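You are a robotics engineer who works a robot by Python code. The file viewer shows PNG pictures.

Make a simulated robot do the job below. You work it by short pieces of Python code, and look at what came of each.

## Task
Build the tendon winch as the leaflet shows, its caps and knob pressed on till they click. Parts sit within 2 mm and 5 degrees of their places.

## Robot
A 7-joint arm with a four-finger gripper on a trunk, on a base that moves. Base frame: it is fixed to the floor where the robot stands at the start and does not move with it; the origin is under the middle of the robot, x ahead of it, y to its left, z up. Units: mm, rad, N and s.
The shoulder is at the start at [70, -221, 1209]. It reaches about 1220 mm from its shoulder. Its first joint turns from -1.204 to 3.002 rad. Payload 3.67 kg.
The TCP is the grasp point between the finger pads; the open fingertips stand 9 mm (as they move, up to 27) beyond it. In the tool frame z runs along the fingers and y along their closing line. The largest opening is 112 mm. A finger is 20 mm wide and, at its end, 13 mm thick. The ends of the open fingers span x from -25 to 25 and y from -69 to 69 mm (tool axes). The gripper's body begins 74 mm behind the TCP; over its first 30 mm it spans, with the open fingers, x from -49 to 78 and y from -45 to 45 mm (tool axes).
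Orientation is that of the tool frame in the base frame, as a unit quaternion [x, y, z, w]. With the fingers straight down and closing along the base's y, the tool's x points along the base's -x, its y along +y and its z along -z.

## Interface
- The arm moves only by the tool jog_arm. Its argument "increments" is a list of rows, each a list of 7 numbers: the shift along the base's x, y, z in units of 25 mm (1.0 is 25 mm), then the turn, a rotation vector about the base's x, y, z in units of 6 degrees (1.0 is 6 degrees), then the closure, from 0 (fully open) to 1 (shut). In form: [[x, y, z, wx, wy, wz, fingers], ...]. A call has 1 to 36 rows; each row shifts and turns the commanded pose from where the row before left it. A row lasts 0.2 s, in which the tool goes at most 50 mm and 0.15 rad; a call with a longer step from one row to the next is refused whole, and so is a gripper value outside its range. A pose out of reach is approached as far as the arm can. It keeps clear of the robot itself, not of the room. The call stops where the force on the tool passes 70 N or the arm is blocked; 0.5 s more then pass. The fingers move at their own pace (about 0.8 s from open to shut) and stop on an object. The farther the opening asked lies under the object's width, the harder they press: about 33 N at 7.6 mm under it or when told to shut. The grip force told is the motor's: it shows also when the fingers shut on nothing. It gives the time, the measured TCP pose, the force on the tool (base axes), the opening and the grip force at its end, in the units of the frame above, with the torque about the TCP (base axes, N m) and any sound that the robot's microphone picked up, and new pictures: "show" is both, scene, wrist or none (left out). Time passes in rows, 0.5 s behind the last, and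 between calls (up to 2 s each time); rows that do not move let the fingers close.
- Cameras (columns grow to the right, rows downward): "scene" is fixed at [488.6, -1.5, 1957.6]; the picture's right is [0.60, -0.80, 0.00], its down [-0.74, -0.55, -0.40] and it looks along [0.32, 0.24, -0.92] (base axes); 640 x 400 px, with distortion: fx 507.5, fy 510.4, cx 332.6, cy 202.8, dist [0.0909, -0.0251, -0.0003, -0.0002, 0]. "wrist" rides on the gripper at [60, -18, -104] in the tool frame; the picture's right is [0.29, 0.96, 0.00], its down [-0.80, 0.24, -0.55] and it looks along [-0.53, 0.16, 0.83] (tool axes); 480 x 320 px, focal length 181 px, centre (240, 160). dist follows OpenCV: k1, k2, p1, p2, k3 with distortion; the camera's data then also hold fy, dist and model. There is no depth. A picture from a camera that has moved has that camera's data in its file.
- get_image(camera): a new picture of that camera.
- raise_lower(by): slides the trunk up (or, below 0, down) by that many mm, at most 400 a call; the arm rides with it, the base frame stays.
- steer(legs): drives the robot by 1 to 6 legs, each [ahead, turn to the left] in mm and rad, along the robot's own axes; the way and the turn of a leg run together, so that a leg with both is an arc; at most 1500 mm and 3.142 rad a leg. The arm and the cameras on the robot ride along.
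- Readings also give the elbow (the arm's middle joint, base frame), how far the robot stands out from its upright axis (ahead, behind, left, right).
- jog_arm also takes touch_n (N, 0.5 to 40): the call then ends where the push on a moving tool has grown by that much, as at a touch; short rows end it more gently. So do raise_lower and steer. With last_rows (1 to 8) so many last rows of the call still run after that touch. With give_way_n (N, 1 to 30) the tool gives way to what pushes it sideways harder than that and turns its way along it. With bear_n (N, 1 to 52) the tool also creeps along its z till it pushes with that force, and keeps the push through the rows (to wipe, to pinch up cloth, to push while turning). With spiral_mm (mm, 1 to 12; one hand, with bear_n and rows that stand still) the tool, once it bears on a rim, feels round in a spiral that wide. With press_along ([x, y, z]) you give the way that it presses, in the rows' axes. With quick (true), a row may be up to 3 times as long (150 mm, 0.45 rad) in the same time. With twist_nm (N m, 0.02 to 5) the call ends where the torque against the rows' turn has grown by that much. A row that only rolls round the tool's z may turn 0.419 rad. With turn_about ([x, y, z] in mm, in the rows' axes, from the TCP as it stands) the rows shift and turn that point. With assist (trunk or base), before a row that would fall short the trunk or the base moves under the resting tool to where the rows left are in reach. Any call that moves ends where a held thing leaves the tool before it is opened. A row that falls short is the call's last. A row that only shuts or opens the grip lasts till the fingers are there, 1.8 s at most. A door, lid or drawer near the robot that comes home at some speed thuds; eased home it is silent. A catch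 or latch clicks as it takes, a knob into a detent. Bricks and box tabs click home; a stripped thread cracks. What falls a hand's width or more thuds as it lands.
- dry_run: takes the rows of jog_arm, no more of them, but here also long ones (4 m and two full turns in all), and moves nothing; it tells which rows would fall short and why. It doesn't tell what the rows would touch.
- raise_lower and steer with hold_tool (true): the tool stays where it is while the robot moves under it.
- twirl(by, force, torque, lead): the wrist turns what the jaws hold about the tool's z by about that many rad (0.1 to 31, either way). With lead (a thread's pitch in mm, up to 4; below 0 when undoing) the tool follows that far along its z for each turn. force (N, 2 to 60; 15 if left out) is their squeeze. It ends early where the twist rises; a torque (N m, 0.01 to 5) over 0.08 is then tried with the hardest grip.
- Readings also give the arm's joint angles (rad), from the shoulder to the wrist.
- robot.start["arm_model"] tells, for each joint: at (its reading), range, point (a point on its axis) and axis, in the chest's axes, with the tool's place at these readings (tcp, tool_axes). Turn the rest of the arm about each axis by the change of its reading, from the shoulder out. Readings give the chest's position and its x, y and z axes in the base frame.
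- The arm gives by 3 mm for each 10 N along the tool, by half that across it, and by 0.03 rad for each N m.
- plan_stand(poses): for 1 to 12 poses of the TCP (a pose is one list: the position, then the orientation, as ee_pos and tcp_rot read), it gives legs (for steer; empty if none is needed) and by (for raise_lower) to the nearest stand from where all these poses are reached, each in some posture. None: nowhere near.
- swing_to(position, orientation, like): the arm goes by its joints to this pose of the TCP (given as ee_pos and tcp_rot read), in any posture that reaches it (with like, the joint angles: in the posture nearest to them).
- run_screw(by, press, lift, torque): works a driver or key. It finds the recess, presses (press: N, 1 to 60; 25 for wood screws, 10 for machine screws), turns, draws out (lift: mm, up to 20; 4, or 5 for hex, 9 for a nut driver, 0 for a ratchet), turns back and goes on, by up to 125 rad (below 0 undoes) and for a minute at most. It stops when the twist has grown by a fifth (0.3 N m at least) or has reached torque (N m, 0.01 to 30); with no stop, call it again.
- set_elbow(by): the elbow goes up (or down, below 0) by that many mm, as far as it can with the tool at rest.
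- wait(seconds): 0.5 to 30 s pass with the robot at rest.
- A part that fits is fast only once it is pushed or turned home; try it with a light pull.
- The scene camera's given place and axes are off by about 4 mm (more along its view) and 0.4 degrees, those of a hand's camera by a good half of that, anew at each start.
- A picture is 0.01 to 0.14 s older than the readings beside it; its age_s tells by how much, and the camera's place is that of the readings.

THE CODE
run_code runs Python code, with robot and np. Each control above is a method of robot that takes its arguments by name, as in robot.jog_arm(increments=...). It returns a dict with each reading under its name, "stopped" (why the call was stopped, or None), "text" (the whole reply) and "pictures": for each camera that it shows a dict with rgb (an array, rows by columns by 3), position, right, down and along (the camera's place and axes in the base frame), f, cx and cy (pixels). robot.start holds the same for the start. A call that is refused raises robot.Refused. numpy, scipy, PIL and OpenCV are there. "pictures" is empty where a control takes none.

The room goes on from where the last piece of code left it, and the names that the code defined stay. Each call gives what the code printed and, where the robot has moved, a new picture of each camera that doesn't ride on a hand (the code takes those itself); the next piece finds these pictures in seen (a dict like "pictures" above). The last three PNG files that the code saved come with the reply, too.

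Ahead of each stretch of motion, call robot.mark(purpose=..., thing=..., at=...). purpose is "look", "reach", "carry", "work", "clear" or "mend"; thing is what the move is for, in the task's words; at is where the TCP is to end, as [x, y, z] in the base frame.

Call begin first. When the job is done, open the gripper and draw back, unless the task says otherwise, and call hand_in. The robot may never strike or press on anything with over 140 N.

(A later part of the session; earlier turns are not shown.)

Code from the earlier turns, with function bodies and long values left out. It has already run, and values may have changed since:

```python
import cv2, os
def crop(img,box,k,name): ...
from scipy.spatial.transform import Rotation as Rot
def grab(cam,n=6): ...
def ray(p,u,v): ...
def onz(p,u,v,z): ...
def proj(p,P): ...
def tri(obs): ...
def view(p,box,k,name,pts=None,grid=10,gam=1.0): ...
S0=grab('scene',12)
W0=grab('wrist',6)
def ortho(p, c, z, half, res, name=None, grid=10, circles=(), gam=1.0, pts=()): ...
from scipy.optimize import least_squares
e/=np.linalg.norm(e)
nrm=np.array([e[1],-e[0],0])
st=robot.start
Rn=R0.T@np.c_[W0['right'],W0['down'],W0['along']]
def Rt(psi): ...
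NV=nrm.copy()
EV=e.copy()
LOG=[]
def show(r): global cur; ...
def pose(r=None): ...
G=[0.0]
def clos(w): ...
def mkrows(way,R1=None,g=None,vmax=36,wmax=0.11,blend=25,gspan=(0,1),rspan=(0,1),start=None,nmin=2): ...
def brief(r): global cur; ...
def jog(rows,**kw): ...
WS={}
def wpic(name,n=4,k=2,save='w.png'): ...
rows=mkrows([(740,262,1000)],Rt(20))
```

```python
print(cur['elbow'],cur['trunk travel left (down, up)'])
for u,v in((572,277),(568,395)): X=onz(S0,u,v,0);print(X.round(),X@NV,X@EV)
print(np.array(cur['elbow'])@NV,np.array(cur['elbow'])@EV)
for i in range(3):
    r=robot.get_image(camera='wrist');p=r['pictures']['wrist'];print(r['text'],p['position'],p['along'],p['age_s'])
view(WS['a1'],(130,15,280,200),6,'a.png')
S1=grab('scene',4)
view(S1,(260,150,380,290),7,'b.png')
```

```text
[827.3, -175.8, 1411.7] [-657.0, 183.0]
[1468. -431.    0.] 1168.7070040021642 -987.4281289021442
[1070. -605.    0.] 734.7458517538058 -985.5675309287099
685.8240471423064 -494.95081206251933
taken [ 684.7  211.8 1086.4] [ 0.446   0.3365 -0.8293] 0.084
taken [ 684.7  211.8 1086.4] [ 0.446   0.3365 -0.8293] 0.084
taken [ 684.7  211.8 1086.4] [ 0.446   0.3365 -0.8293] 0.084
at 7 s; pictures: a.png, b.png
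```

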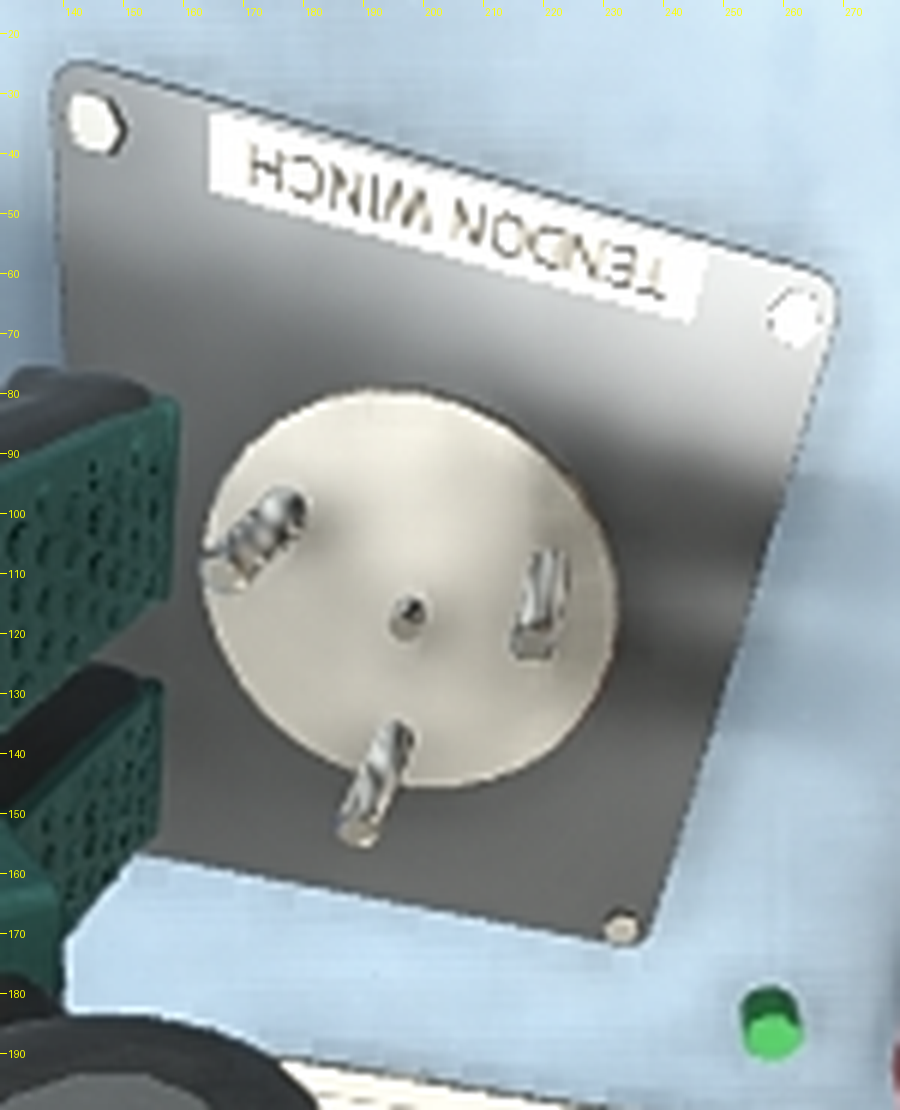

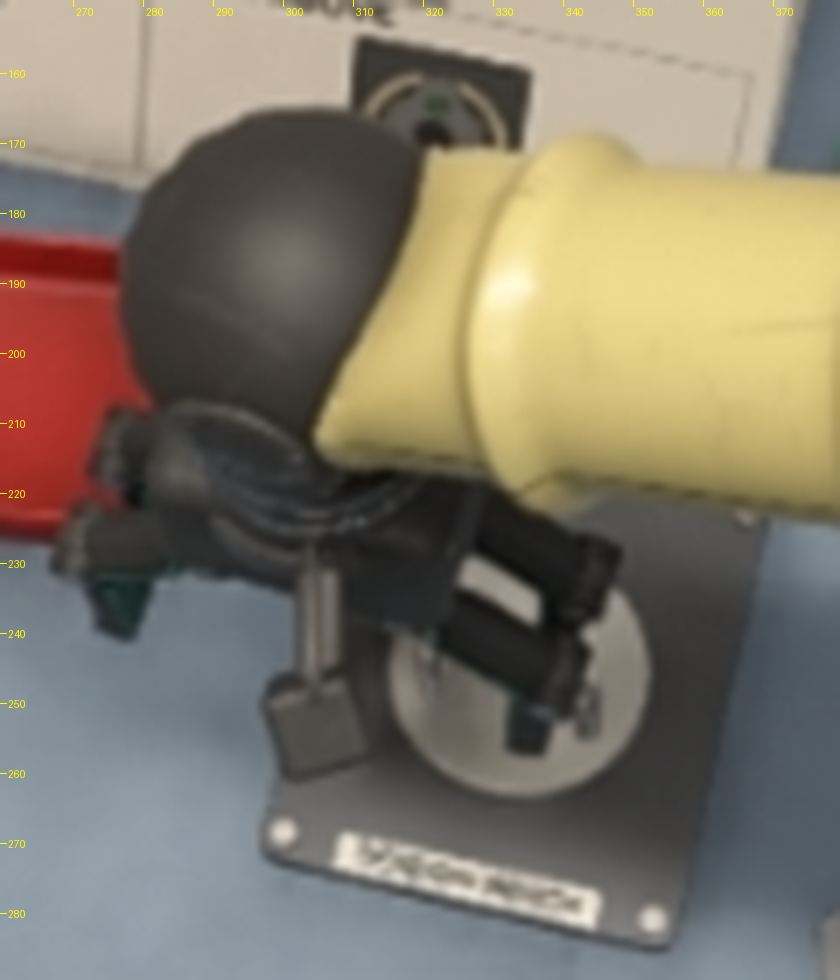

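```python
for p in WS.values(): p['cx']=239.5;p['cy']=159.5
A=WS['a1']
for n,s_,w_ in (('bNR',(352.7,280.7),(144.8,35)),('bNL',(299.9,268.3),(262,67)),('bFL',(315.6,211.2),(233,169.2)),('pinF',(336.9,226.5),(189,153.3)),('pinL',(320.5,243),(218.2,121.5)),('pinR',(343.5,248.3),(167,110.5)),('g1',(299.1,197.8),(258.4,187.2)),('stub',(333.7,244),(197.3,118.5))):
    X,er=tri([(S0,*s_),(A,*w_)]);print(n,X.round(1),er)
```

```text
bNR [742.3 133.2 861.1] [1.98, 1.98]
bNL [691.3 241.6 885.8] [3.35, 3.35]
bFL [822.9 299.8 868.6] [3.22, 3.22]
pinF [815.3 230.9 897. ] [2.32, 2.32]
pinL [769.7 242.  870.2] [1.51, 1.51]
pinR [784.  188.  892.5] [0.47, 0.47]
g1 [821.7 346.9 880.4] [3.42, 3.42]
stub [790.9 220.2 850.5] [1.13, 1.13]
at 7 s; pictures: none, as the robot has not moved
```

```python
_wp=wpic
def wpic(name,**kw):
    p=_wp(name,**kw); p['cx']=239.5;p['cy']=159.5; return p
jog(mkrows([(805,195,950)],Rt(14)))
wpic('a2',save='a.png');
jog(mkrows([(935,120,945)],Rt(4)))
wpic('a3',save='b.png');
```

```text
t: 8.8 | ee_pos: [806.1, 195.1, 949.0] | tcp_rot: [-0.125, 0.992, -0.002, -0.001] | ft_force: [-0.3, 0.2, 0.6] | moment: [0.0, 0.0, 0.0] | opening: 112.0 | grasp_force: 0.1 | joint angles: [2.04, 0.641, 0.923, 2.089, 1.751, 1.1, -1.689] | joints allow a turn about the tool's z of: [5.411, -1.222]
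a2 cam in tool [  59.1   -17.32 -103.09] [ 0.05 -0.11 -0.04]
t: 10.7 | ee_pos: [935.7, 121.3, 947.4] | tcp_rot: [-0.031, 1.0, 0.0, -0.002] | ft_force: [0.3, -0.4, 0.0] | moment: [0.0, -0.03, 0.01] | opening: 112.0 | grasp_force: 0.0 | joint angles: [2.039, 0.778, 0.867, 1.899, 1.794, 1.136, -1.833] | joints allow a turn about the tool's z of: [5.585, -1.047]
a3 cam in tool [  59.18  -17.08 -102.27] [-0.05 -0.04 -0.09]
at 11 s; pictures: scene, a.png, b.png
```

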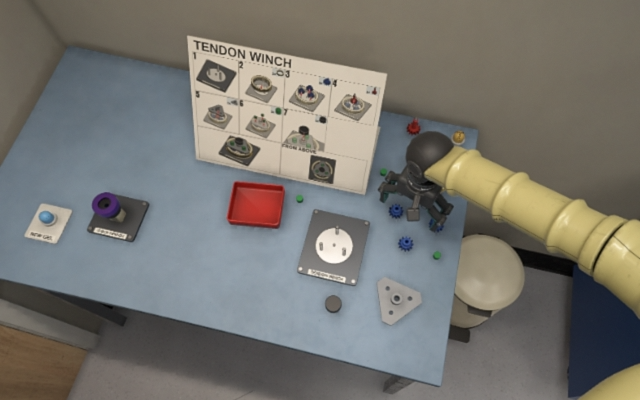

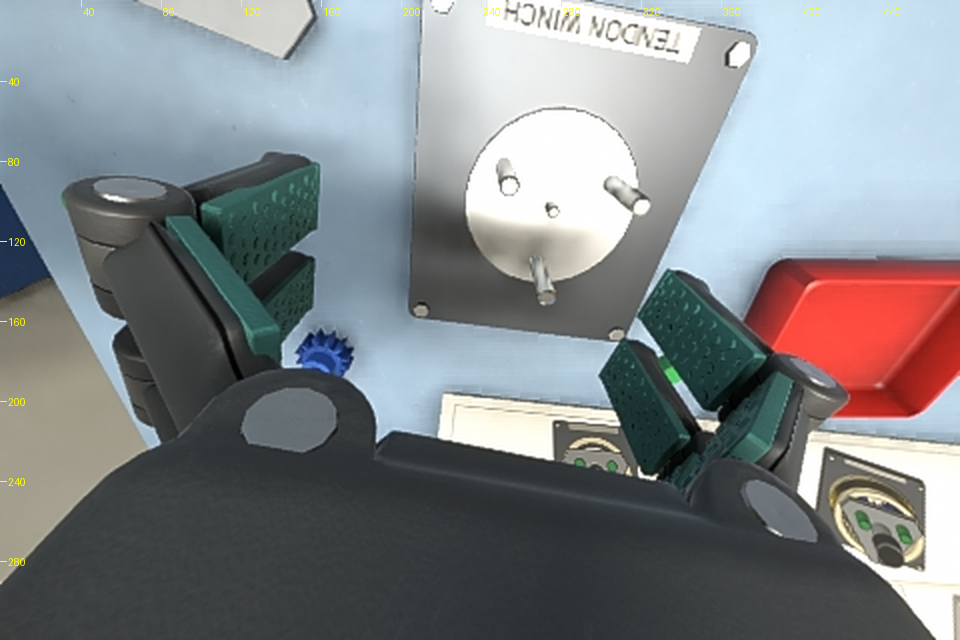

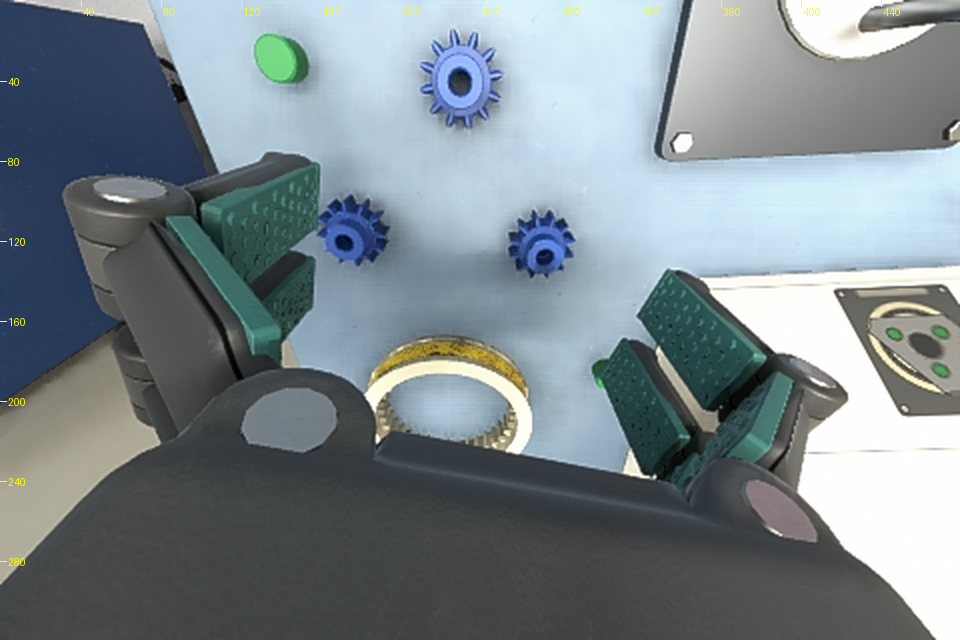

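```python
view(WS['a2'],(195,0,390,180),6,'a.png')
view(WS['a3'],(115,0,305,150),6,'b.png')
view(WS['a3'],(320,0,480,90),6,'c.png')
```

```text
at 11 s; pictures: a.png, b.png, c.png
```

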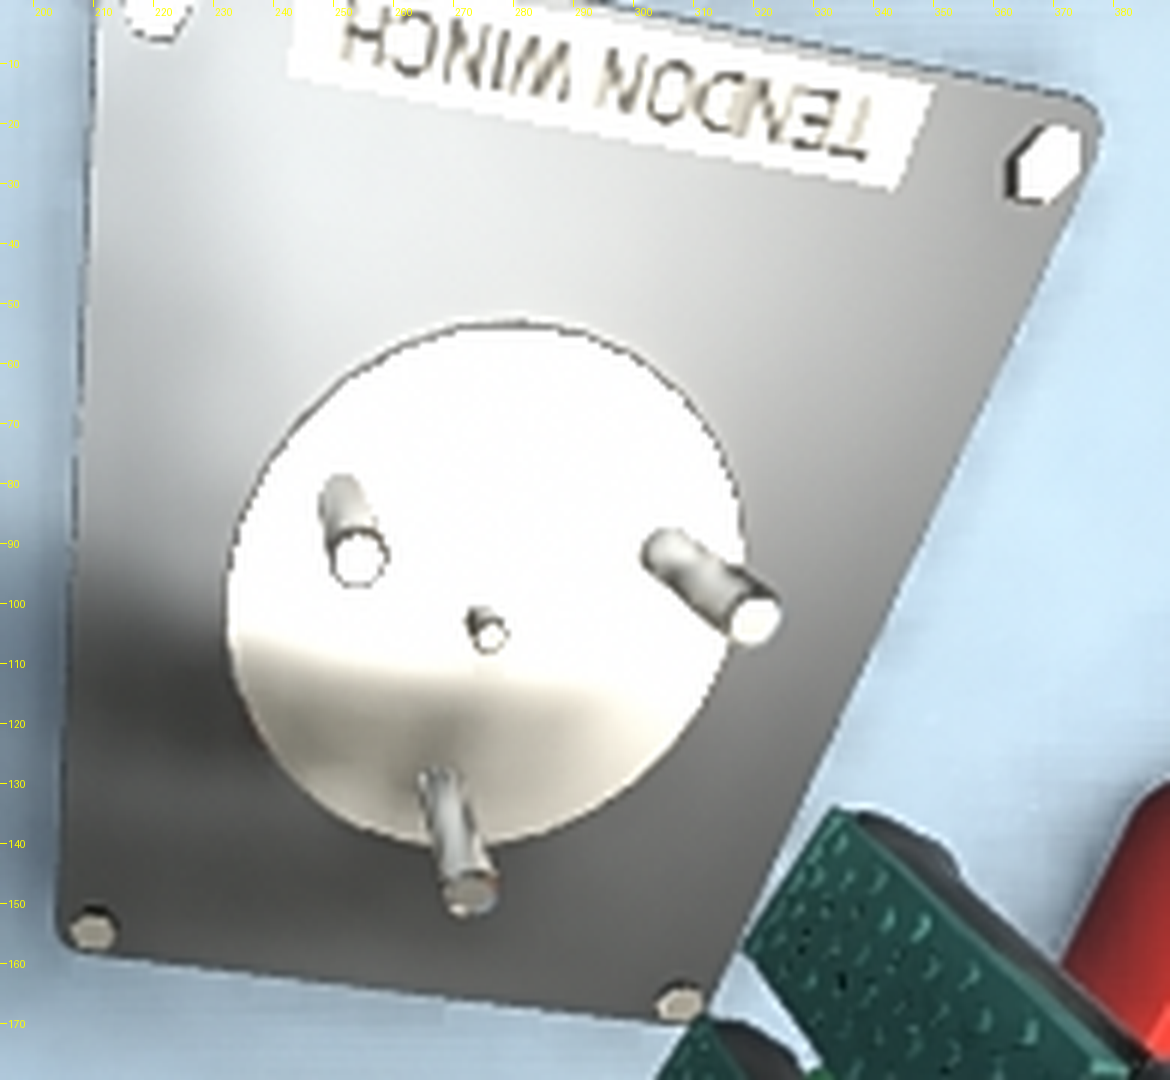

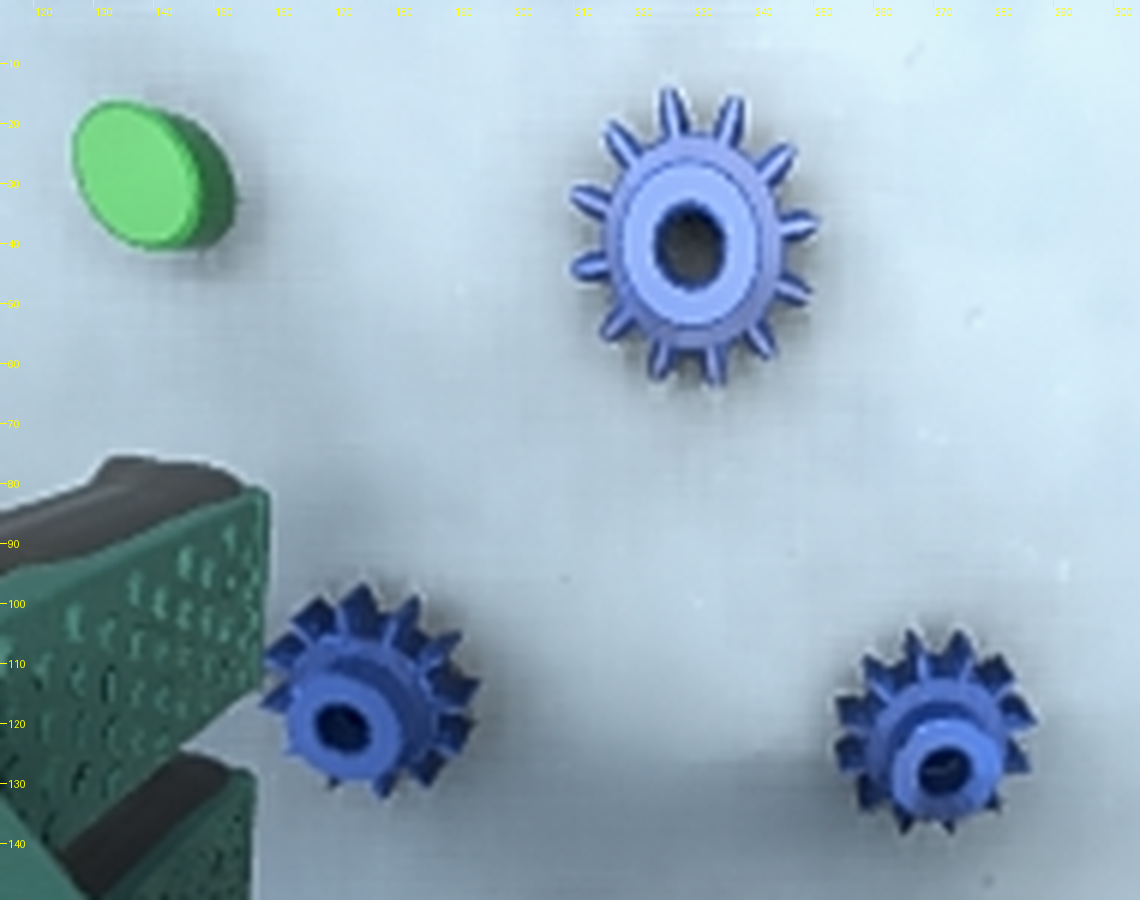

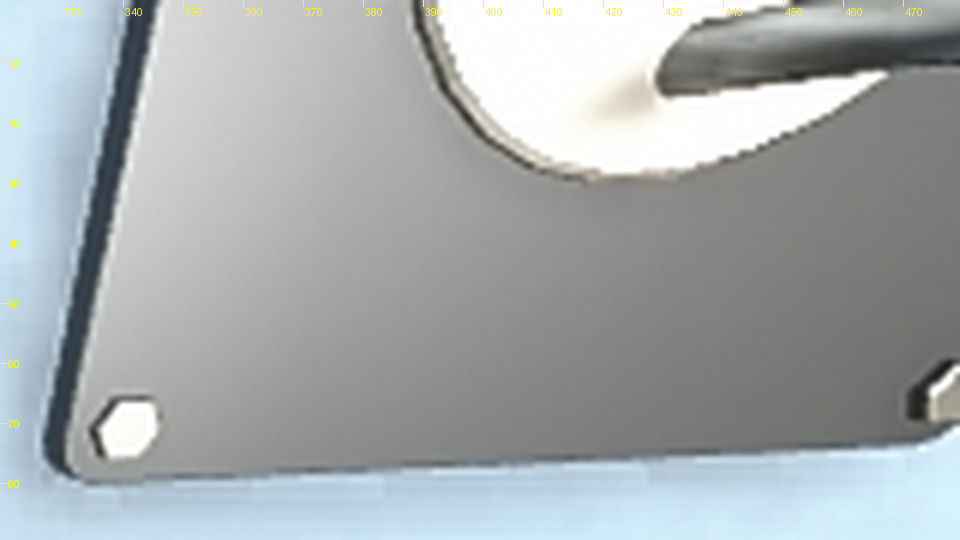

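```python
W0['cx']=239.5;W0['cy']=159.5;W0['ee']=np.array(st['ee_pos']);W0['q']=np.array(st['tcp_rot'])
def z2(box,k,x,y): return (box[0]+x/k-.5,box[1]+y/k-.5)
OBS={}
OBS['S']=dict(bNR=(352.7,280.7),bNL=(299.9,268.3),bFL=(315.6,211.2),bFR=(365.8,222.6),pinF=(336.9,226.5),g1=(299.1,197.8),b1=z2((370,195),8,213,108),b2=z2((370,195),8,542,218),b3=z2((370,195),8,294,372),g3=z2((370,195),8,540,478))
b=(130,15)
OBS['a1']=dict(bNR=z2(b,6,92,123),bNL=z2(b,6,796,315),bFL=z2(b,6,621,928),pinF=z2(b,6,357,832),pinL=z2(b,6,533,640),pinR=z2(b,6,226,574),g1=z2(b,6,773,1037),stub=z2(b,6,406,626))
b=(195,0)
OBS['a2']=dict(bNL=z2(b,6,1049,164),bFL=z2(b,6,682,1005),bFR=z2(b,6,93,932),pinF=z2(b,6,470,892),pinL=z2(b,6,755,622),pinR=z2(b,6,358,560),stub=z2(b,6,491,637))
b=(320,0);b2=(115,0)
OBS['a3']=dict(bFR=z2(b,6,128,428),b1=z2(b2,6,945,769),b2=z2(b2,6,343,727),b3=z2(b2,6,690,245),g3=z2(b2,6,137,177))
FING=[((1,1),(333.8,134.3)),((2,1),(318.4,157.5)),((-2,1),(311.5,169)),((-1,1),(299,187)),((1,-1),(158.7,81.3)),((2,-1),(157.3,114)),((-2,-1),(156,128.5)),((-1,-1),(155,156))]
C0=np.array([59.5,-17.7,-103.2])
def camR(p): 
    U,_,V=np.linalg.svd(np.c_[p['right'],p['down'],p['along']]); return U@V
def mkcam(p,pos,R):
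    q=dict(p); q.update(position=pos,right=R[:,0],down=R[:,1],along=R[:,2]); return q
U,_,V=np.linalg.svd(Rn); Rn0=Rot.from_rotvec(np.radians([0,-.06,-.055])).as_matrix()@U@V
def toolpose(p):
    R=camR(p)@Rn0.T
    return .5*(p['position']-R@C0)+.5*p['ee'],R
def wcam(p,he,d=np.zeros(6)):
    t,R=toolpose(p); R=Rot.from_rotvec(np.radians(d[3:])).as_matrix()@R
    return mkcam(p,t+d[:3]+R@(C0+he[:3]),R@Rot.from_rotvec(np.radians(he[3:6])).as_matrix()@Rn0)
def tcam(p,he): return mkcam(p,C0+he[:3],Rot.from_rotvec(np.radians(he[3:6])).as_matrix()@Rn0)
def basepts(b):
    cx,cy,th,zb,a,bf,bn,r,zp,zs=b; th=np.radians(th)
    n=np.array([np.cos(th),np.sin(th),0]);e=np.array([-n[1],n[0],0]);c=np.array([cx,cy,0]);Z=np.array([0,0,1.])
    return dict(bNR=c-bn*n-a*e+zb*Z,bNL=c-bn*n+a*e+zb*Z,bFR=c+bf*n-a*e+zb*Z,bFL=c+bf*n+a*e+zb*Z,pinF=c+r*n+zp*Z,pinL=c+r*(-.5*n+.866*e)+zp*Z,pinR=c+r*(-.5*n-.866*e)+zp*Z,stub=c+zs*Z)
def BA(verbose=True):
    global HE,BP,PT,SC,DP
    names=[k for k in OBS if k!='S']
    b0=np.array([787,217,23.8,860,60,60,80,30,897,866.])
    free=sorted({k for o in OBS.values() for k in o}-set(basepts(b0)))
    f0=[]
    for k in free:
        ob=[((S0 if n=='S' else WS[n]),*OBS[n][k]) for n in OBS if k in OBS[n]]
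        f0.append(tri(ob)[0])
    x0=np.r_[np.zeros(12),b0,25,5,56,9,np.zeros(6*len(names)),np.ravel(f0)]
    def un(x): return x[:6],x[6:12],x[12:22],x[22:26],x[26:26+6*len(names)].reshape(-1,6),x[26+6*len(names):].reshape(-1,3)
    def res(x,pr=False):
        he,s,b,fg,dp,fp=un(x); pts=basepts(b); pts.update(zip(free,fp)); out=[]
        for n in OBS:
            cam=mkcam(S0,S0['position']+s[:3],Rot.from_rotvec(np.radians(s[3:])).as_matrix()@camR(S0)) if n=='S' else wcam(WS[n],he,dp[names.index(n)])
            r=proj(cam,[pts[k] for k in OBS[n]])-np.array(list(OBS[n].values()))
            if pr: print(n,dict(zip(OBS[n],r.round(1).tolist())))
            out+=list(r.ravel()/(0.25 if n=='S' else .3))
        tc=tcam(W0,he)
        r=np.array([proj(tc,[np.sign(i)*fg[abs(i)-1],j*fg[2],fg[3]])[0]-uv for (i,j),uv in FING])
        if pr: print('f',r.round(1).tolist())
        out+=list(r.ravel()/.6)
        out+=list(he/[2.3,2.3,2.3,.23,.23,.23])+list(s/[5,5,8,.4,.4,.4])+list((fg-[25,5,56,9])/[.7,.7,.5,.7])+list((dp/[.4,.4,.4,.1,.1,.1]).ravel())
        return np.array(out)
    so=least_squares(res,x0); he,s,b,fg,dp,fp=un(so.x)
    sd=np.sqrt(np.diag(np.linalg.inv(so.jac.T@so.jac)))
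    if verbose: res(so.x,True)
    HE=he;BP=b;PT=basepts(b);PT.update(zip(free,fp));DP=dict(zip(names,dp))
    SC=mkcam(S0,S0['position']+s[:3],Rot.from_rotvec(np.radians(s[3:])).as_matrix()@camR(S0))
    print('cost',so.cost,'he',he.round(2),sd[:6].round(2),'\ns',s.round(2),'\nb',b.round(2),sd[12:22].round(2),'\nfg',fg.round(2))
    if verbose:
        print({k:v.round(2).tolist() for k,v in DP.items()})
    print({k:v.round(1).tolist() for k,v in PT.items()})
np.set_printoptions(suppress=True,linewidth=160)
BA()
```

```text
S {'bNR': [-0.1, 0.1], 'bNL': [0.0, 0.0], 'bFL': [0.0, -0.0], 'bFR': [0.2, -0.1], 'pinF': [-0.1, 0.1], 'g1': [0.0, -0.0], 'b1': [0.0, -0.1], 'b2': [0.0, -0.0], 'b3': [-0.0, -0.0], 'g3': [-0.1, 0.0]}
a1 {'bNR': [0.1, -0.1], 'bNL': [-0.2, 0.4], 'bFL': [0.2, 0.1], 'pinF': [0.3, -0.4], 'pinL': [0.2, 0.5], 'pinR': [-0.5, -0.2], 'g1': [0.0, -0.0], 'stub': [-0.2, -0.0]}
a2 {'bNL': [0.1, -0.1], 'bFL': [-0.1, -0.1], 'bFR': [0.3, 0.0], 'pinF': [0.3, 0.3], 'pinL': [-0.3, -0.3], 'pinR': [0.1, 0.0], 'stub': [-0.2, 0.0]}
a3 {'bFR': [-0.1, -0.1], 'b1': [-0.0, -0.1], 'b2': [0.0, -0.0], 'b3': [-0.0, 0.0], 'g3': [-0.0, 0.0]}
f [[0.2, -0.4], [-0.1, 0.6], [-0.4, 0.1], [-0.2, 1.1], [0.1, -0.2], [-0.2, 0.3], [0.4, 0.5], [0.1, -2.0]]
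cost 24.476847489750938 he [-2.6  -1.06  3.23 -0.18 -0.06 -0.06] [0.57 0.42 1.05 0.14 0.16 0.11] 
s [-3.08  0.99  5.17  0.19 -0.   -0.03] 
b [782.31 220.38  22.97 868.55  60.01  69.9   70.62  30.27 906.34 876.66] [0.56 0.49 0.13 1.29 0.2  0.43 0.39 0.19 1.39 1.59] 
fg [25.13  5.15 56.25  8.75]
{'a1': [0.52, 0.11, 0.19, 0.02, -0.05, -0.03], 'a2': [-0.39, 0.2, -0.07, 0.0, 0.04, 0.09], 'a3': [-0.11, -0.32, -0.13, -0.04, 0.0, 0.03]}
{'bNR': [740.7, 137.6, 868.5], 'bNL': [693.9, 248.1, 868.5], 'bFR': [870.1, 192.4, 868.5], 'bFL': [823.3, 302.9, 868.5], 'pinF': [810.2, 232.2, 906.3], 'pinL': [758.2, 238.6, 906.3], 'pinR': [778.6, 190.3, 906.3], 'stub': [782.3, 220.4, 876.7], 'b1': [937.1, 155.1, 879.5], 'b2': [963.1, 61.1, 882.1], 'b3': [883.1, 92.3, 881.2], 'g1': [825.4, 353.0, 873.9], 'g3': [901.6, 21.3, 870.9]}
at 11 s; pictures: none, as the robot has not moved
```

```python
def cam(n): return wcam(WS[n],HE,DP.get(n,np.zeros(6)))
def circ(c,r,n=72,R=None):
    a=np.arange(n)*2*np.pi/n; d=np.c_[r*np.cos(a),r*np.sin(a),0*a]
    if R is not None: d=d@R.T
    return np.array(c,float)+d
for z in (875,880,885):
    print(z,onz(SC,430.5,168.3,z))
c=onz(SC,430.5,168.3,880)
ortho(SC,c,880,80,0.2,'a.png',circles=[(c[0],c[1],58),(c[0],c[1],48.5)])
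ortho(cam('a3'),c,880,80,0.2,'b.png',circles=[(c[0],c[1],58),(c[0],c[1],48.5)])
ortho(cam('a2'),BP[:2],869,50,0.12,'c.png',circles=[(BP[0],BP[1],42)])
```

```text
875 [1072.8900344   146.84499038  875.        ]
880 [1070.1901777  146.1676868  880.       ]
885 [1067.49032101  145.49038322  885.        ]
at 11 s; pictures: a.png, b.png, c.png
```

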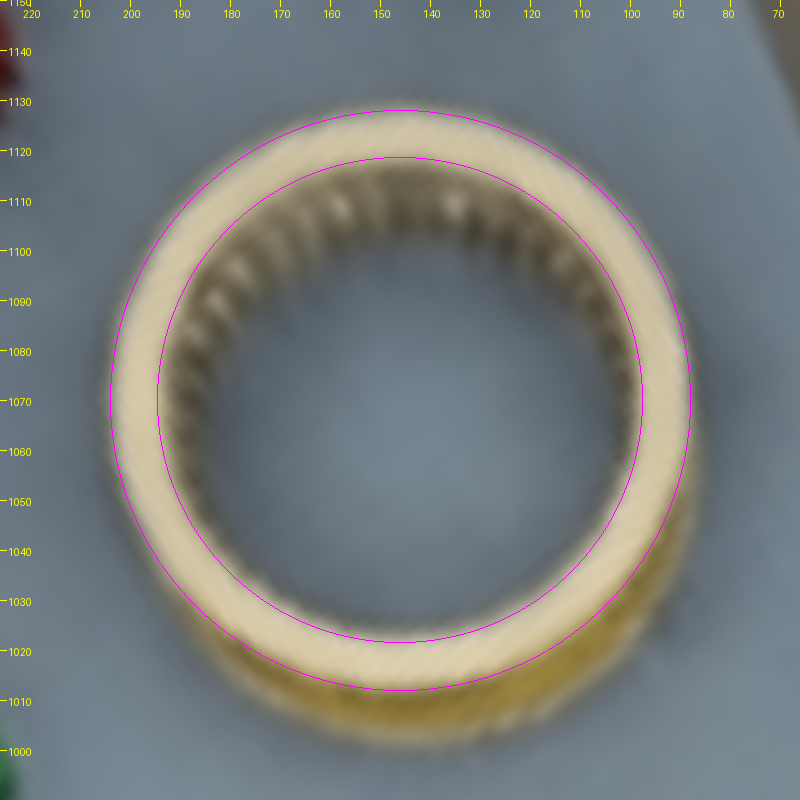

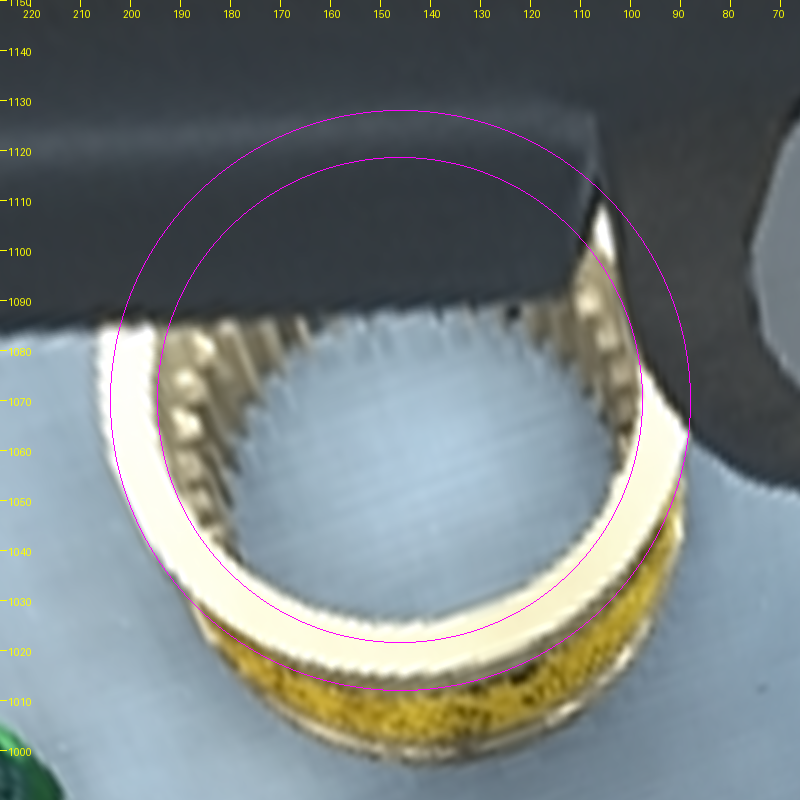

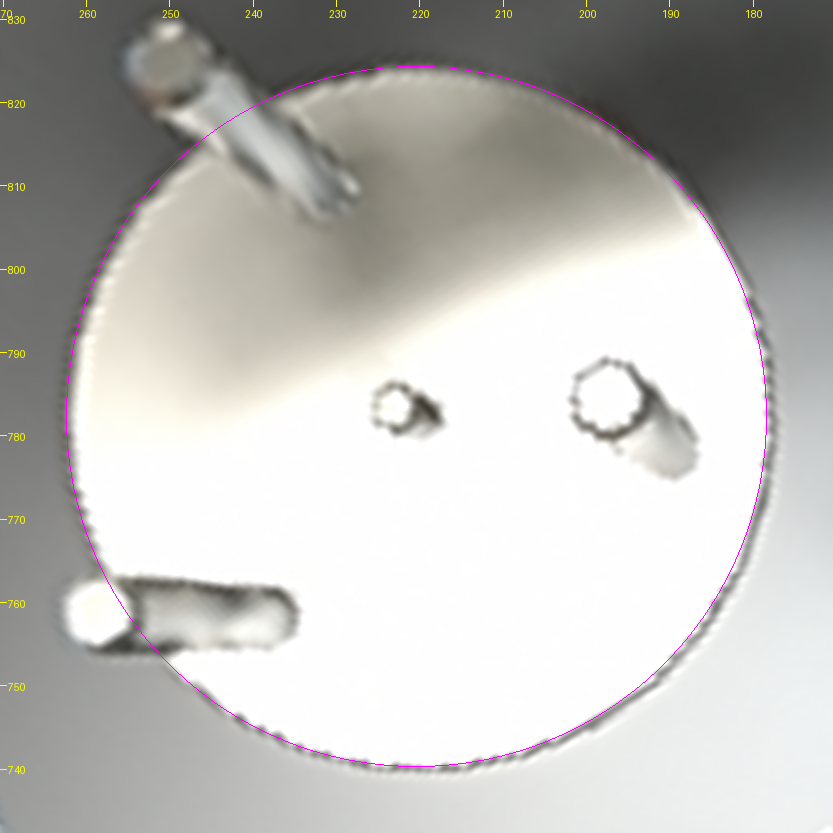

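```python
robot.mark(purpose='reach',thing='ring gear of the tendon winch',at=[1074,192,897])
jog(mkrows([(1073.7,192.4,930)],Rt(-7),g=clos(46)))
wpic('r1',save='a.png');
```

```text
t: 12.6 | ee_pos: [1073.1, 191.8, 930.3] | tcp_rot: [0.058, 0.998, -0.002, -0.003] | ft_force: [0.0, -0.8, -0.1] | moment: [0.01, 0.01, 0.0] | opening: 46.2 | grasp_force: 0.1 | joint angles: [1.892, 0.583, 0.927, 1.45, 1.92, 1.168, -1.895] | joints allow a turn about the tool's z of: [5.411, -1.047]
r1 cam in tool [  61.31  -18.4  -101.07] [-0.09 -0.34 -0.02]
at 13 s; pictures: scene, a.png
```

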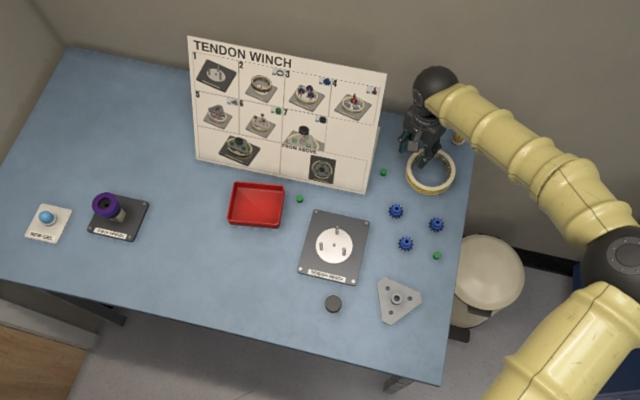

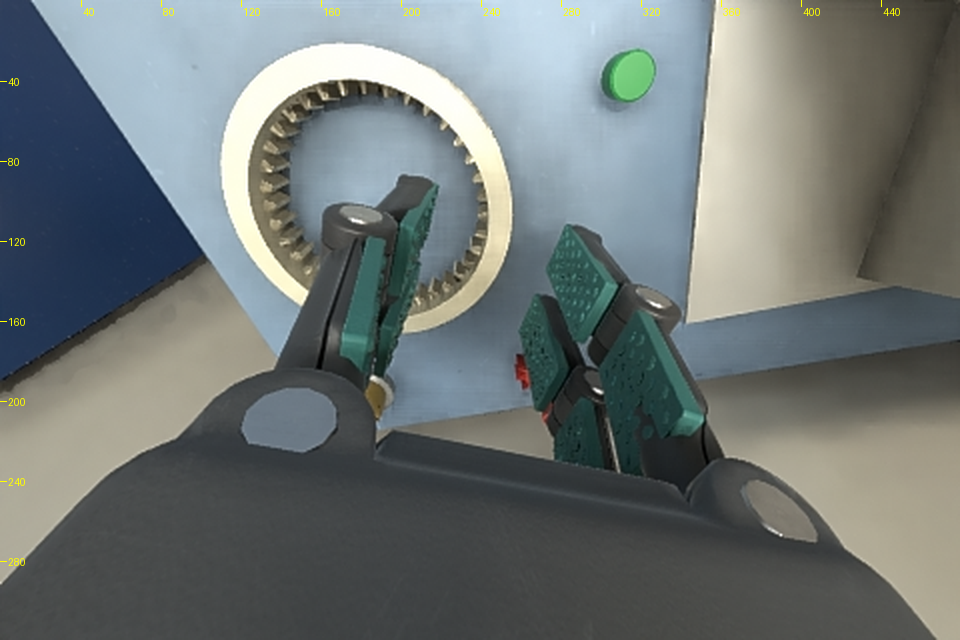

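```python
print(WS['r1']['position'],WS['r1']['along'])
brief(robot.wait(seconds=0.5))
p=wpic('r1b',save=None); print(p['position'],p['along'])
print(np.abs(WS['r1']['rgb']-WS['r1b']['rgb']).mean())
g=lambda p:cv2.cvtColor(p['rgb'].astype(np.float32),cv2.COLOR_RGB2GRAY)[5:85,100:350]
print(cv2.phaseCorrelate(g(WS['r1']),g(WS['r1b'])))
view(p,(150,70,360,230),6,'a.png')
c=onz(SC,430.5,168.3,884)
ortho(cam('r1b'),c,884,80,0.2,'b.png',circles=[(c[0],c[1],58),(c[0],c[1],48)])
```

```text
[1010.7  181.  1031.8] [ 0.5432  0.0931 -0.8344]
t: 13.1 | ee_pos: [1072.4, 191.7, 927.9] | tcp_rot: [0.058, 0.998, -0.002, -0.002] | ft_force: [0.0, -0.4, 0.5] | mean force: [0.28, 0.46, 0.04] | moment: [0.01, 0.01, 0.01] | opening: 46.2 | grasp_force: 0.1 | joint angles: [1.89, 0.583, 0.927, 1.45, 1.918, 1.166, -1.897]
r1b cam in tool [  59.36  -17.08 -103.81] [-0.12 -0.25  0.06]
[1011.9  182.  1032. ] [ 0.5438  0.0929 -0.8341]
2.1640326605902778
((-0.0563295951395304, -0.7733553193935094), 0.9382104204177857)
at 13 s; pictures: scene, a.png, b.png
```

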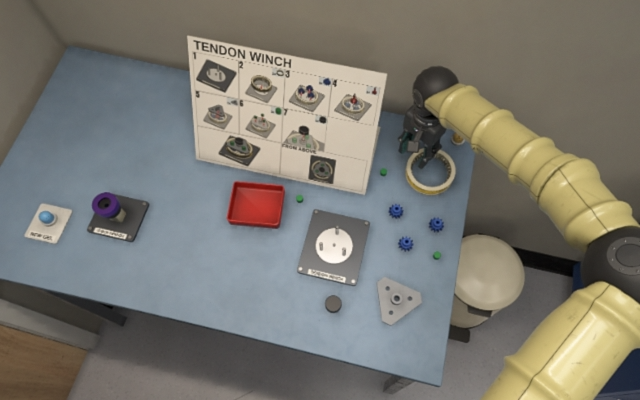

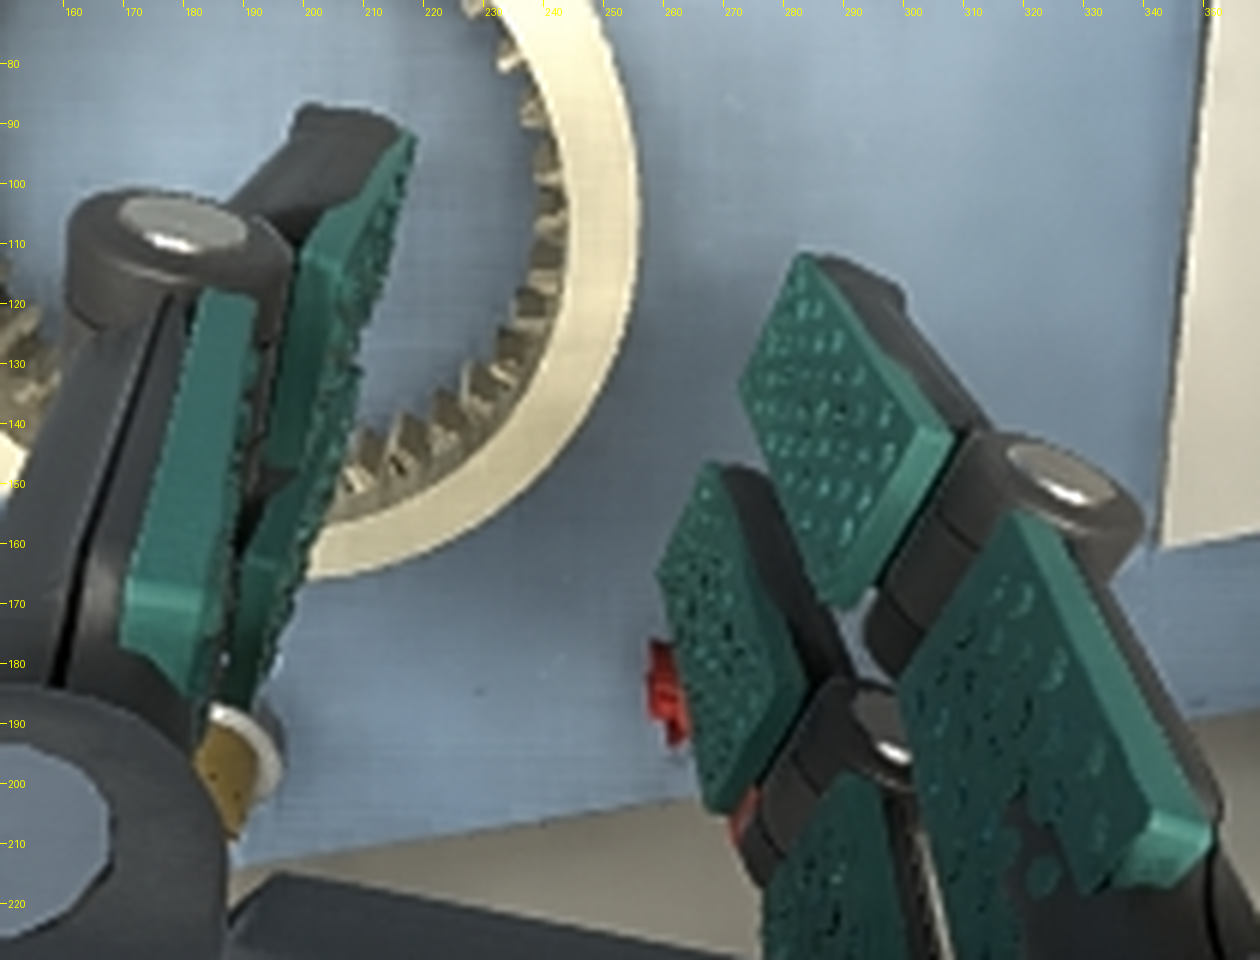

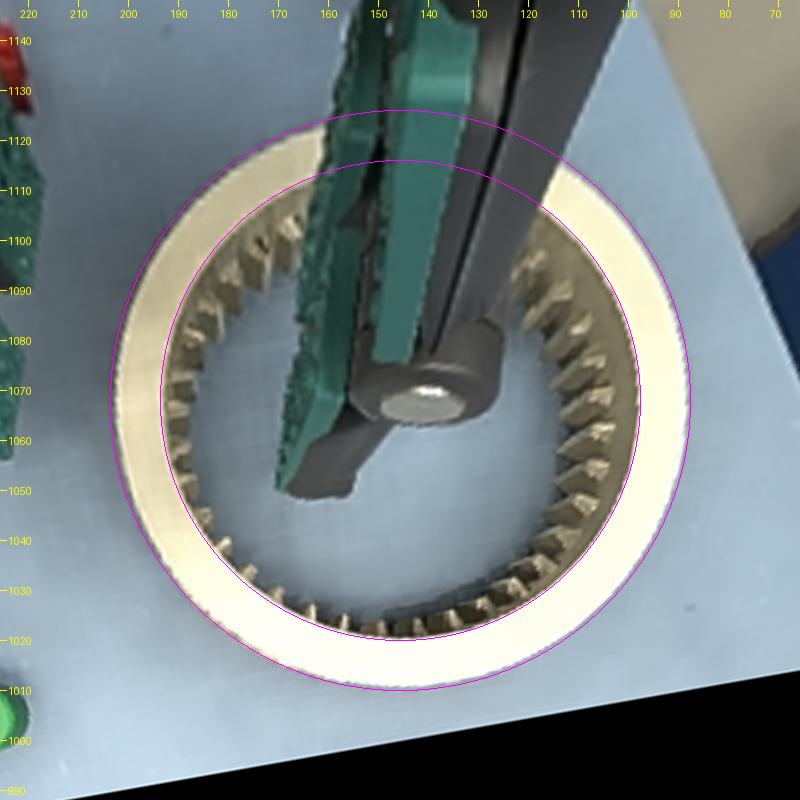

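```python
tc=tcam(W0,HE)
def onax(p,uv,ax,val):
    o,d=ray(p,*uv); return o+d*(val-o[ax])/d[ax]
b=(150,70)
for xy in((800,253),(738,382),(705,462),(657,573),(927,433),(835,610),(703,805)):
    print(onax(tc,z2(b,6,*xy),1,23.1).round(1))
for xy in((417,133),(303,103),(343,262),(185,225),(68,235),(290,140),(230,200)):
    print('L',onax(tc,z2(b,6,*xy),0,25).round(1))
def edgepts(p,c,r,sign,n=72,w=3,chan=None,R=None,arange=None,minc=12):
    # subpixel edge points near a circle; sign=+1: brighter outward
    img=np.asarray(p['rgb'],np.float32); gimg=img.mean(2) if chan is None else (img@np.array(chan,np.float32))
    out=[];rr=np.arange(-w,w+.01,.1)
    for a in np.arange(n)*360/n:
        if arange and not any((a-a0)%360<=(a1-a0)%360 for a0,a1 in arange): continue
        d=np.array([np.cos(np.radians(a)),np.sin(np.radians(a)),0]); d=d if R is None else R@d
        uv=proj(p,np.array(c)+np.outer(r+rr,d)).astype(np.float32)
        if uv.min()<1 or uv[:,0].max()>img.shape[1]-2: continue
        v=cv2.remap(gimg,uv[None,:,0],uv[None,:,1],cv2.INTER_CUBIC)[0]
        gr=sign*np.gradient(cv2.GaussianBlur(v[None],(0,0),3)[0])*10
        i=np.argmax(gr)
        if 2<i<len(rr)-3 and gr[i]>minc: out.append(uv[i])
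    return np.array(out,float)
def fitcirc(p,uv,z,r=None):
    X=np.array([onz(p,u,v,z)[:2] for u,v in uv]); 
    A=np.c_[2*X,np.ones(len(X))]; s=np.linalg.lstsq(A,(X**2).sum(1),rcond=None)[0]
    f=lambda x:np.linalg.norm(X-x[:2],axis=1)-(x[2] if r is None else r)
    so=least_squares(f,np.r_[s[:2],np.sqrt(s[2]+s[:2]@s[:2])],loss='cauchy',f_scale=.3)
    return so.x.round(2),len(X),float(np.median(np.abs(so.fun)).round(2))
for nm,p in(('S',SC),('a3',cam('a3')),('r1',cam('r1')),('r1b',cam('r1b'))):
    uv=edgepts(p,c,58,-1,w=4,minc=8,chan=(1,0,0)); uv2=edgepts(p,c,48,1,w=3,minc=8,chan=(1,0,0))
    for z in(882,885): print(nm,z,fitcirc(p,uv,z),fitcirc(p,uv2,z))
print('g2',tri([(SC,383.2,170.7),(cam('r1b'),315.5,37.5)]))
print('leaflet foot',onz(cam('r1b'),343,161,860),'table back',onz(cam('r1b'),210,209.7,860)@NV,onz(cam('r1b'),400,182,860)@NV,onz(SC,477.5,130,860)@NV)
```

```text
[24.9 23.1 25.2]
[ 6.7 23.1 26.9]
[-5.1 23.1 26. ]
[-23.6  23.1  25.6]
[ 26.5  23.1 -22.5]
[  8.7  23.1 -23.7]
[-21.5  23.1 -19.8]
L [ 25.  -23.3  25.9]
L [ 25.  -35.7  23.8]
L [ 25.  -25.  -17.8]
L [ 25.  -36.8 -19.4]
L [ 25.  -42.6 -26.9]
L [ 25.  -34.3   9.3]
L [ 25.  -35.3 -11.5]
S 882 (array([1069.27,  145.97,   57.57]), 72, 0.23) (array([1069.21,  145.67,   47.36]), 72, 0.43)
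S 885 (array([1067.65,  145.56,   57.41]), 72, 0.23) (array([1067.59,  145.26,   47.23]), 72, 0.42)
a3 882 (array([1072.32,  146.35,   58.76]), 41, 0.17) (array([1071.85,  146.31,   48.21]), 47, 0.21)
a3 885 (array([1068.84,  145.49,   57.69]), 41, 0.16) (array([1068.37,  145.45,   47.33]), 47, 0.2)
r1 882 (array([1069.13,  144.12,   58.18]), 65, 0.09) (array([1069.24,  144.09,   48.41]), 63, 0.1)
r1 885 (array([1068.  ,  144.85,   56.99]), 65, 0.09) (array([1068.11,  144.82,   47.42]), 63, 0.09)
r1b 882 (array([1068.52,  144.89,   57.88]), 64, 0.07) (array([1068.63,  144.91,   48.14]), 63, 0.07)
r1b 885 (array([1067.4 ,  145.62,   56.7 ]), 64, 0.07) (array([1067.51,  145.63,   47.15]), 63, 0.07)
g2 (array([1003.2826848 ,  235.07468796,  869.03661901]), [0.38, 0.38])
leaflet foot [1105.84331957  314.62566143  860.        ] table back 1179.7388074334256 1187.5448334410653 1179.855357935599
at 13 s; pictures: none, as the robot has not moved
```

```python
def tilt(R):
    R=R.as_matrix() if isinstance(R,Rot) else R
    psi=np.degrees(np.arctan2(-R[1,0],-R[0,0])); return np.round([np.degrees(R[0,2]),np.degrees(R[1,2]),psi],2)
for n,p in WS.items(): print(n,toolpose(p)[0].round(1),tilt(toolpose(p)[1]),tilt(Rot.from_quat(p['q'])))
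CMD=[np.array([1072.6,191.8,929.0]),Rot.from_matrix(toolpose(WS['r1b'])[1])]
def track(rows):
    for r in rows:
        CMD[0]=CMD[0]+25*np.array(r[:3]); CMD[1]=Rot.from_rotvec(np.radians(6*np.array(r[3:6])))*CMD[1]
def go(way,R1=None,g=None,extra=(),kw={},**k):
    rows=mkrows(way,R1,g,start=(CMD[0],CMD[1]),**k)+[list(x) for x in extra]
    r=jog(rows,**kw)
    if r['stopped'] or kw.get('bear_n'): CMD[0],CMD[1]=pose(r); print('resync')
    else: track(rows)
    print('  cmd',CMD[0].round(1),tilt(CMD[1]),'meas-cmd',(pose(r)[0]-CMD[0]).round(1),tilt(pose(r)[1]))
    return r
def still(g,n=1): return [[0,0,0,0,0,0,g]]*n
go([(1073.6,193.6,904.5)],Rt(-7),g=clos(28),extra=still(1.0,1)+still(1.0,2))
wpic('r2',save='a.png');
```

```text
a1 [734.5 249.4 984. ] [ 0.16  0.5  19.96] [ 0.15  0.49 19.92]
a2 [806.3 195.3 949. ] [-0.02 -0.27 14.35] [-0.09 -0.24 14.36]
a3 [935.8 121.7 946.9] [-0.25  0.04  3.58] [-0.23 -0.01  3.55]
r1 [1072.4  191.6  929.4] [-0.07 -0.16 -6.69] [-0.36 -0.21 -6.65]
r1b [1072.7  192.   928.3] [-0.04 -0.12 -6.76] [-0.24 -0.22 -6.65]
t: 14.8 | ee_pos: [1073.9, 192.7, 904.2] | tcp_rot: [0.062, 0.998, 0.001, 0.001] | ft_force: [-0.6, 0.3, 1.4] | mean force: [-0.44, 0.01, 0.84] | moment: [0.0, -0.04, 0.0] | opening: 15.2 | grasp_force: 32.4 | joint angles: [1.862, 0.578, 0.92, 1.443, 1.904, 1.134, -1.887] | joints allow a turn about the tool's z of: [5.411, -1.047]
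  cmd [1073.6  193.6  904.5] [-0. -0. -7.] meas-cmd [ 0.3 -0.9 -0.3] [ 0.12  0.11 -7.11]
r2 cam in tool [  60.08  -18.28 -103.55] [-0.1   0.   -0.17]
at 15 s; pictures: scene, a.png
```

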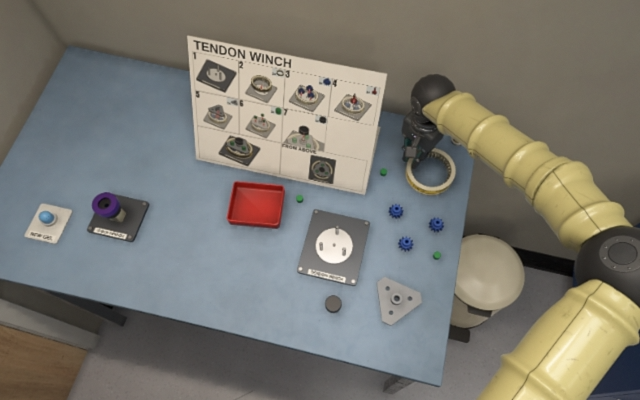

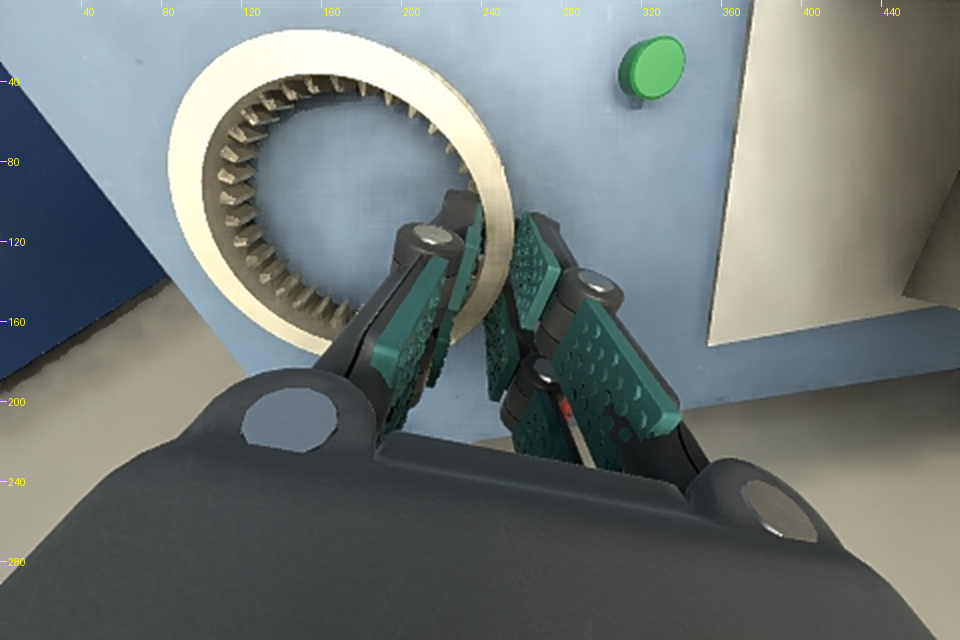

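```python
tc=tcam(W0,HE)
def tpic(n): return tcam(WS[n],HE)
def ringfit(p,c0,R=None,ro=57,ri=47.3):
    uo=edgepts(p,c0,ro,-1,w=4,minc=8,chan=(1,0,0),R=R); ui=edgepts(p,c0,ri,1,w=3,minc=8,chan=(1,0,0),R=R)
    def f(x):
        nn=np.array([np.radians(x[3]),np.radians(x[4]),1]);out=[]
        for uv,r in((uo,ro),(ui,ri)):
            for u,v in uv:
                o,d=ray(p,u,v); X=o+d*((x[:3]-o)@nn)/(d@nn); out.append(np.linalg.norm(X-x[:3])-r)
        return np.array(out)
    so=least_squares(f,np.r_[c0,0,0],loss='cauchy',f_scale=.2)
    s2=least_squares(lambda x:f(np.r_[x,0,0]),so.x[:3],loss='cauchy',f_scale=.2)
    print('ring',so.x.round(2),np.median(abs(so.fun)).round(3),'level',s2.x.round(2),np.median(abs(s2.fun)).round(3),len(uo),len(ui))
    return s2.x
ringfit(tpic('r2'),[0,-48.6,20])
robot.mark(purpose='carry',thing='ring gear onto the winch base',at=[788,269,911])
go([(1072,192,955),(865,140,964),(788.2,268.6,964)],blend=70)
wpic('r3',save='a.png');
ringfit(tpic('r3'),[0,-48.6,20])
```

```text
ring [ -0.21 -48.44  20.21  -0.07  -0.08] 0.109 level [ -0.21 -48.44  20.14] 0.111 70 66
t: 18.5 | ee_pos: [788.3, 267.6, 964.2] | tcp_rot: [0.062, 0.998, 0.001, 0.0] | ft_force: [0.2, 0.9, -1.6] | moment: [0.04, 0.0, -0.02] | opening: 15.2 | grasp_force: 32.3 | joint angles: [2.047, 0.49, 0.956, 2.019, 1.82, 1.07, -1.265] | joints allow a turn about the tool's z of: [4.887, -1.745]
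  cmd [788.2 268.6 964. ] [-0. -0. -7.] meas-cmd [ 0.1 -1.   0.2] [ 0.01  0.11 -7.11]
r3 cam in tool [  61.14  -17.09 -102.53] [-0.12 -0.24 -0.05]
ring [ -0.17 -48.43  20.03   0.1    0.03] 0.133 level [ -0.16 -48.44  20.1 ] 0.141 70 65
at 18 s; pictures: scene, a.png
```

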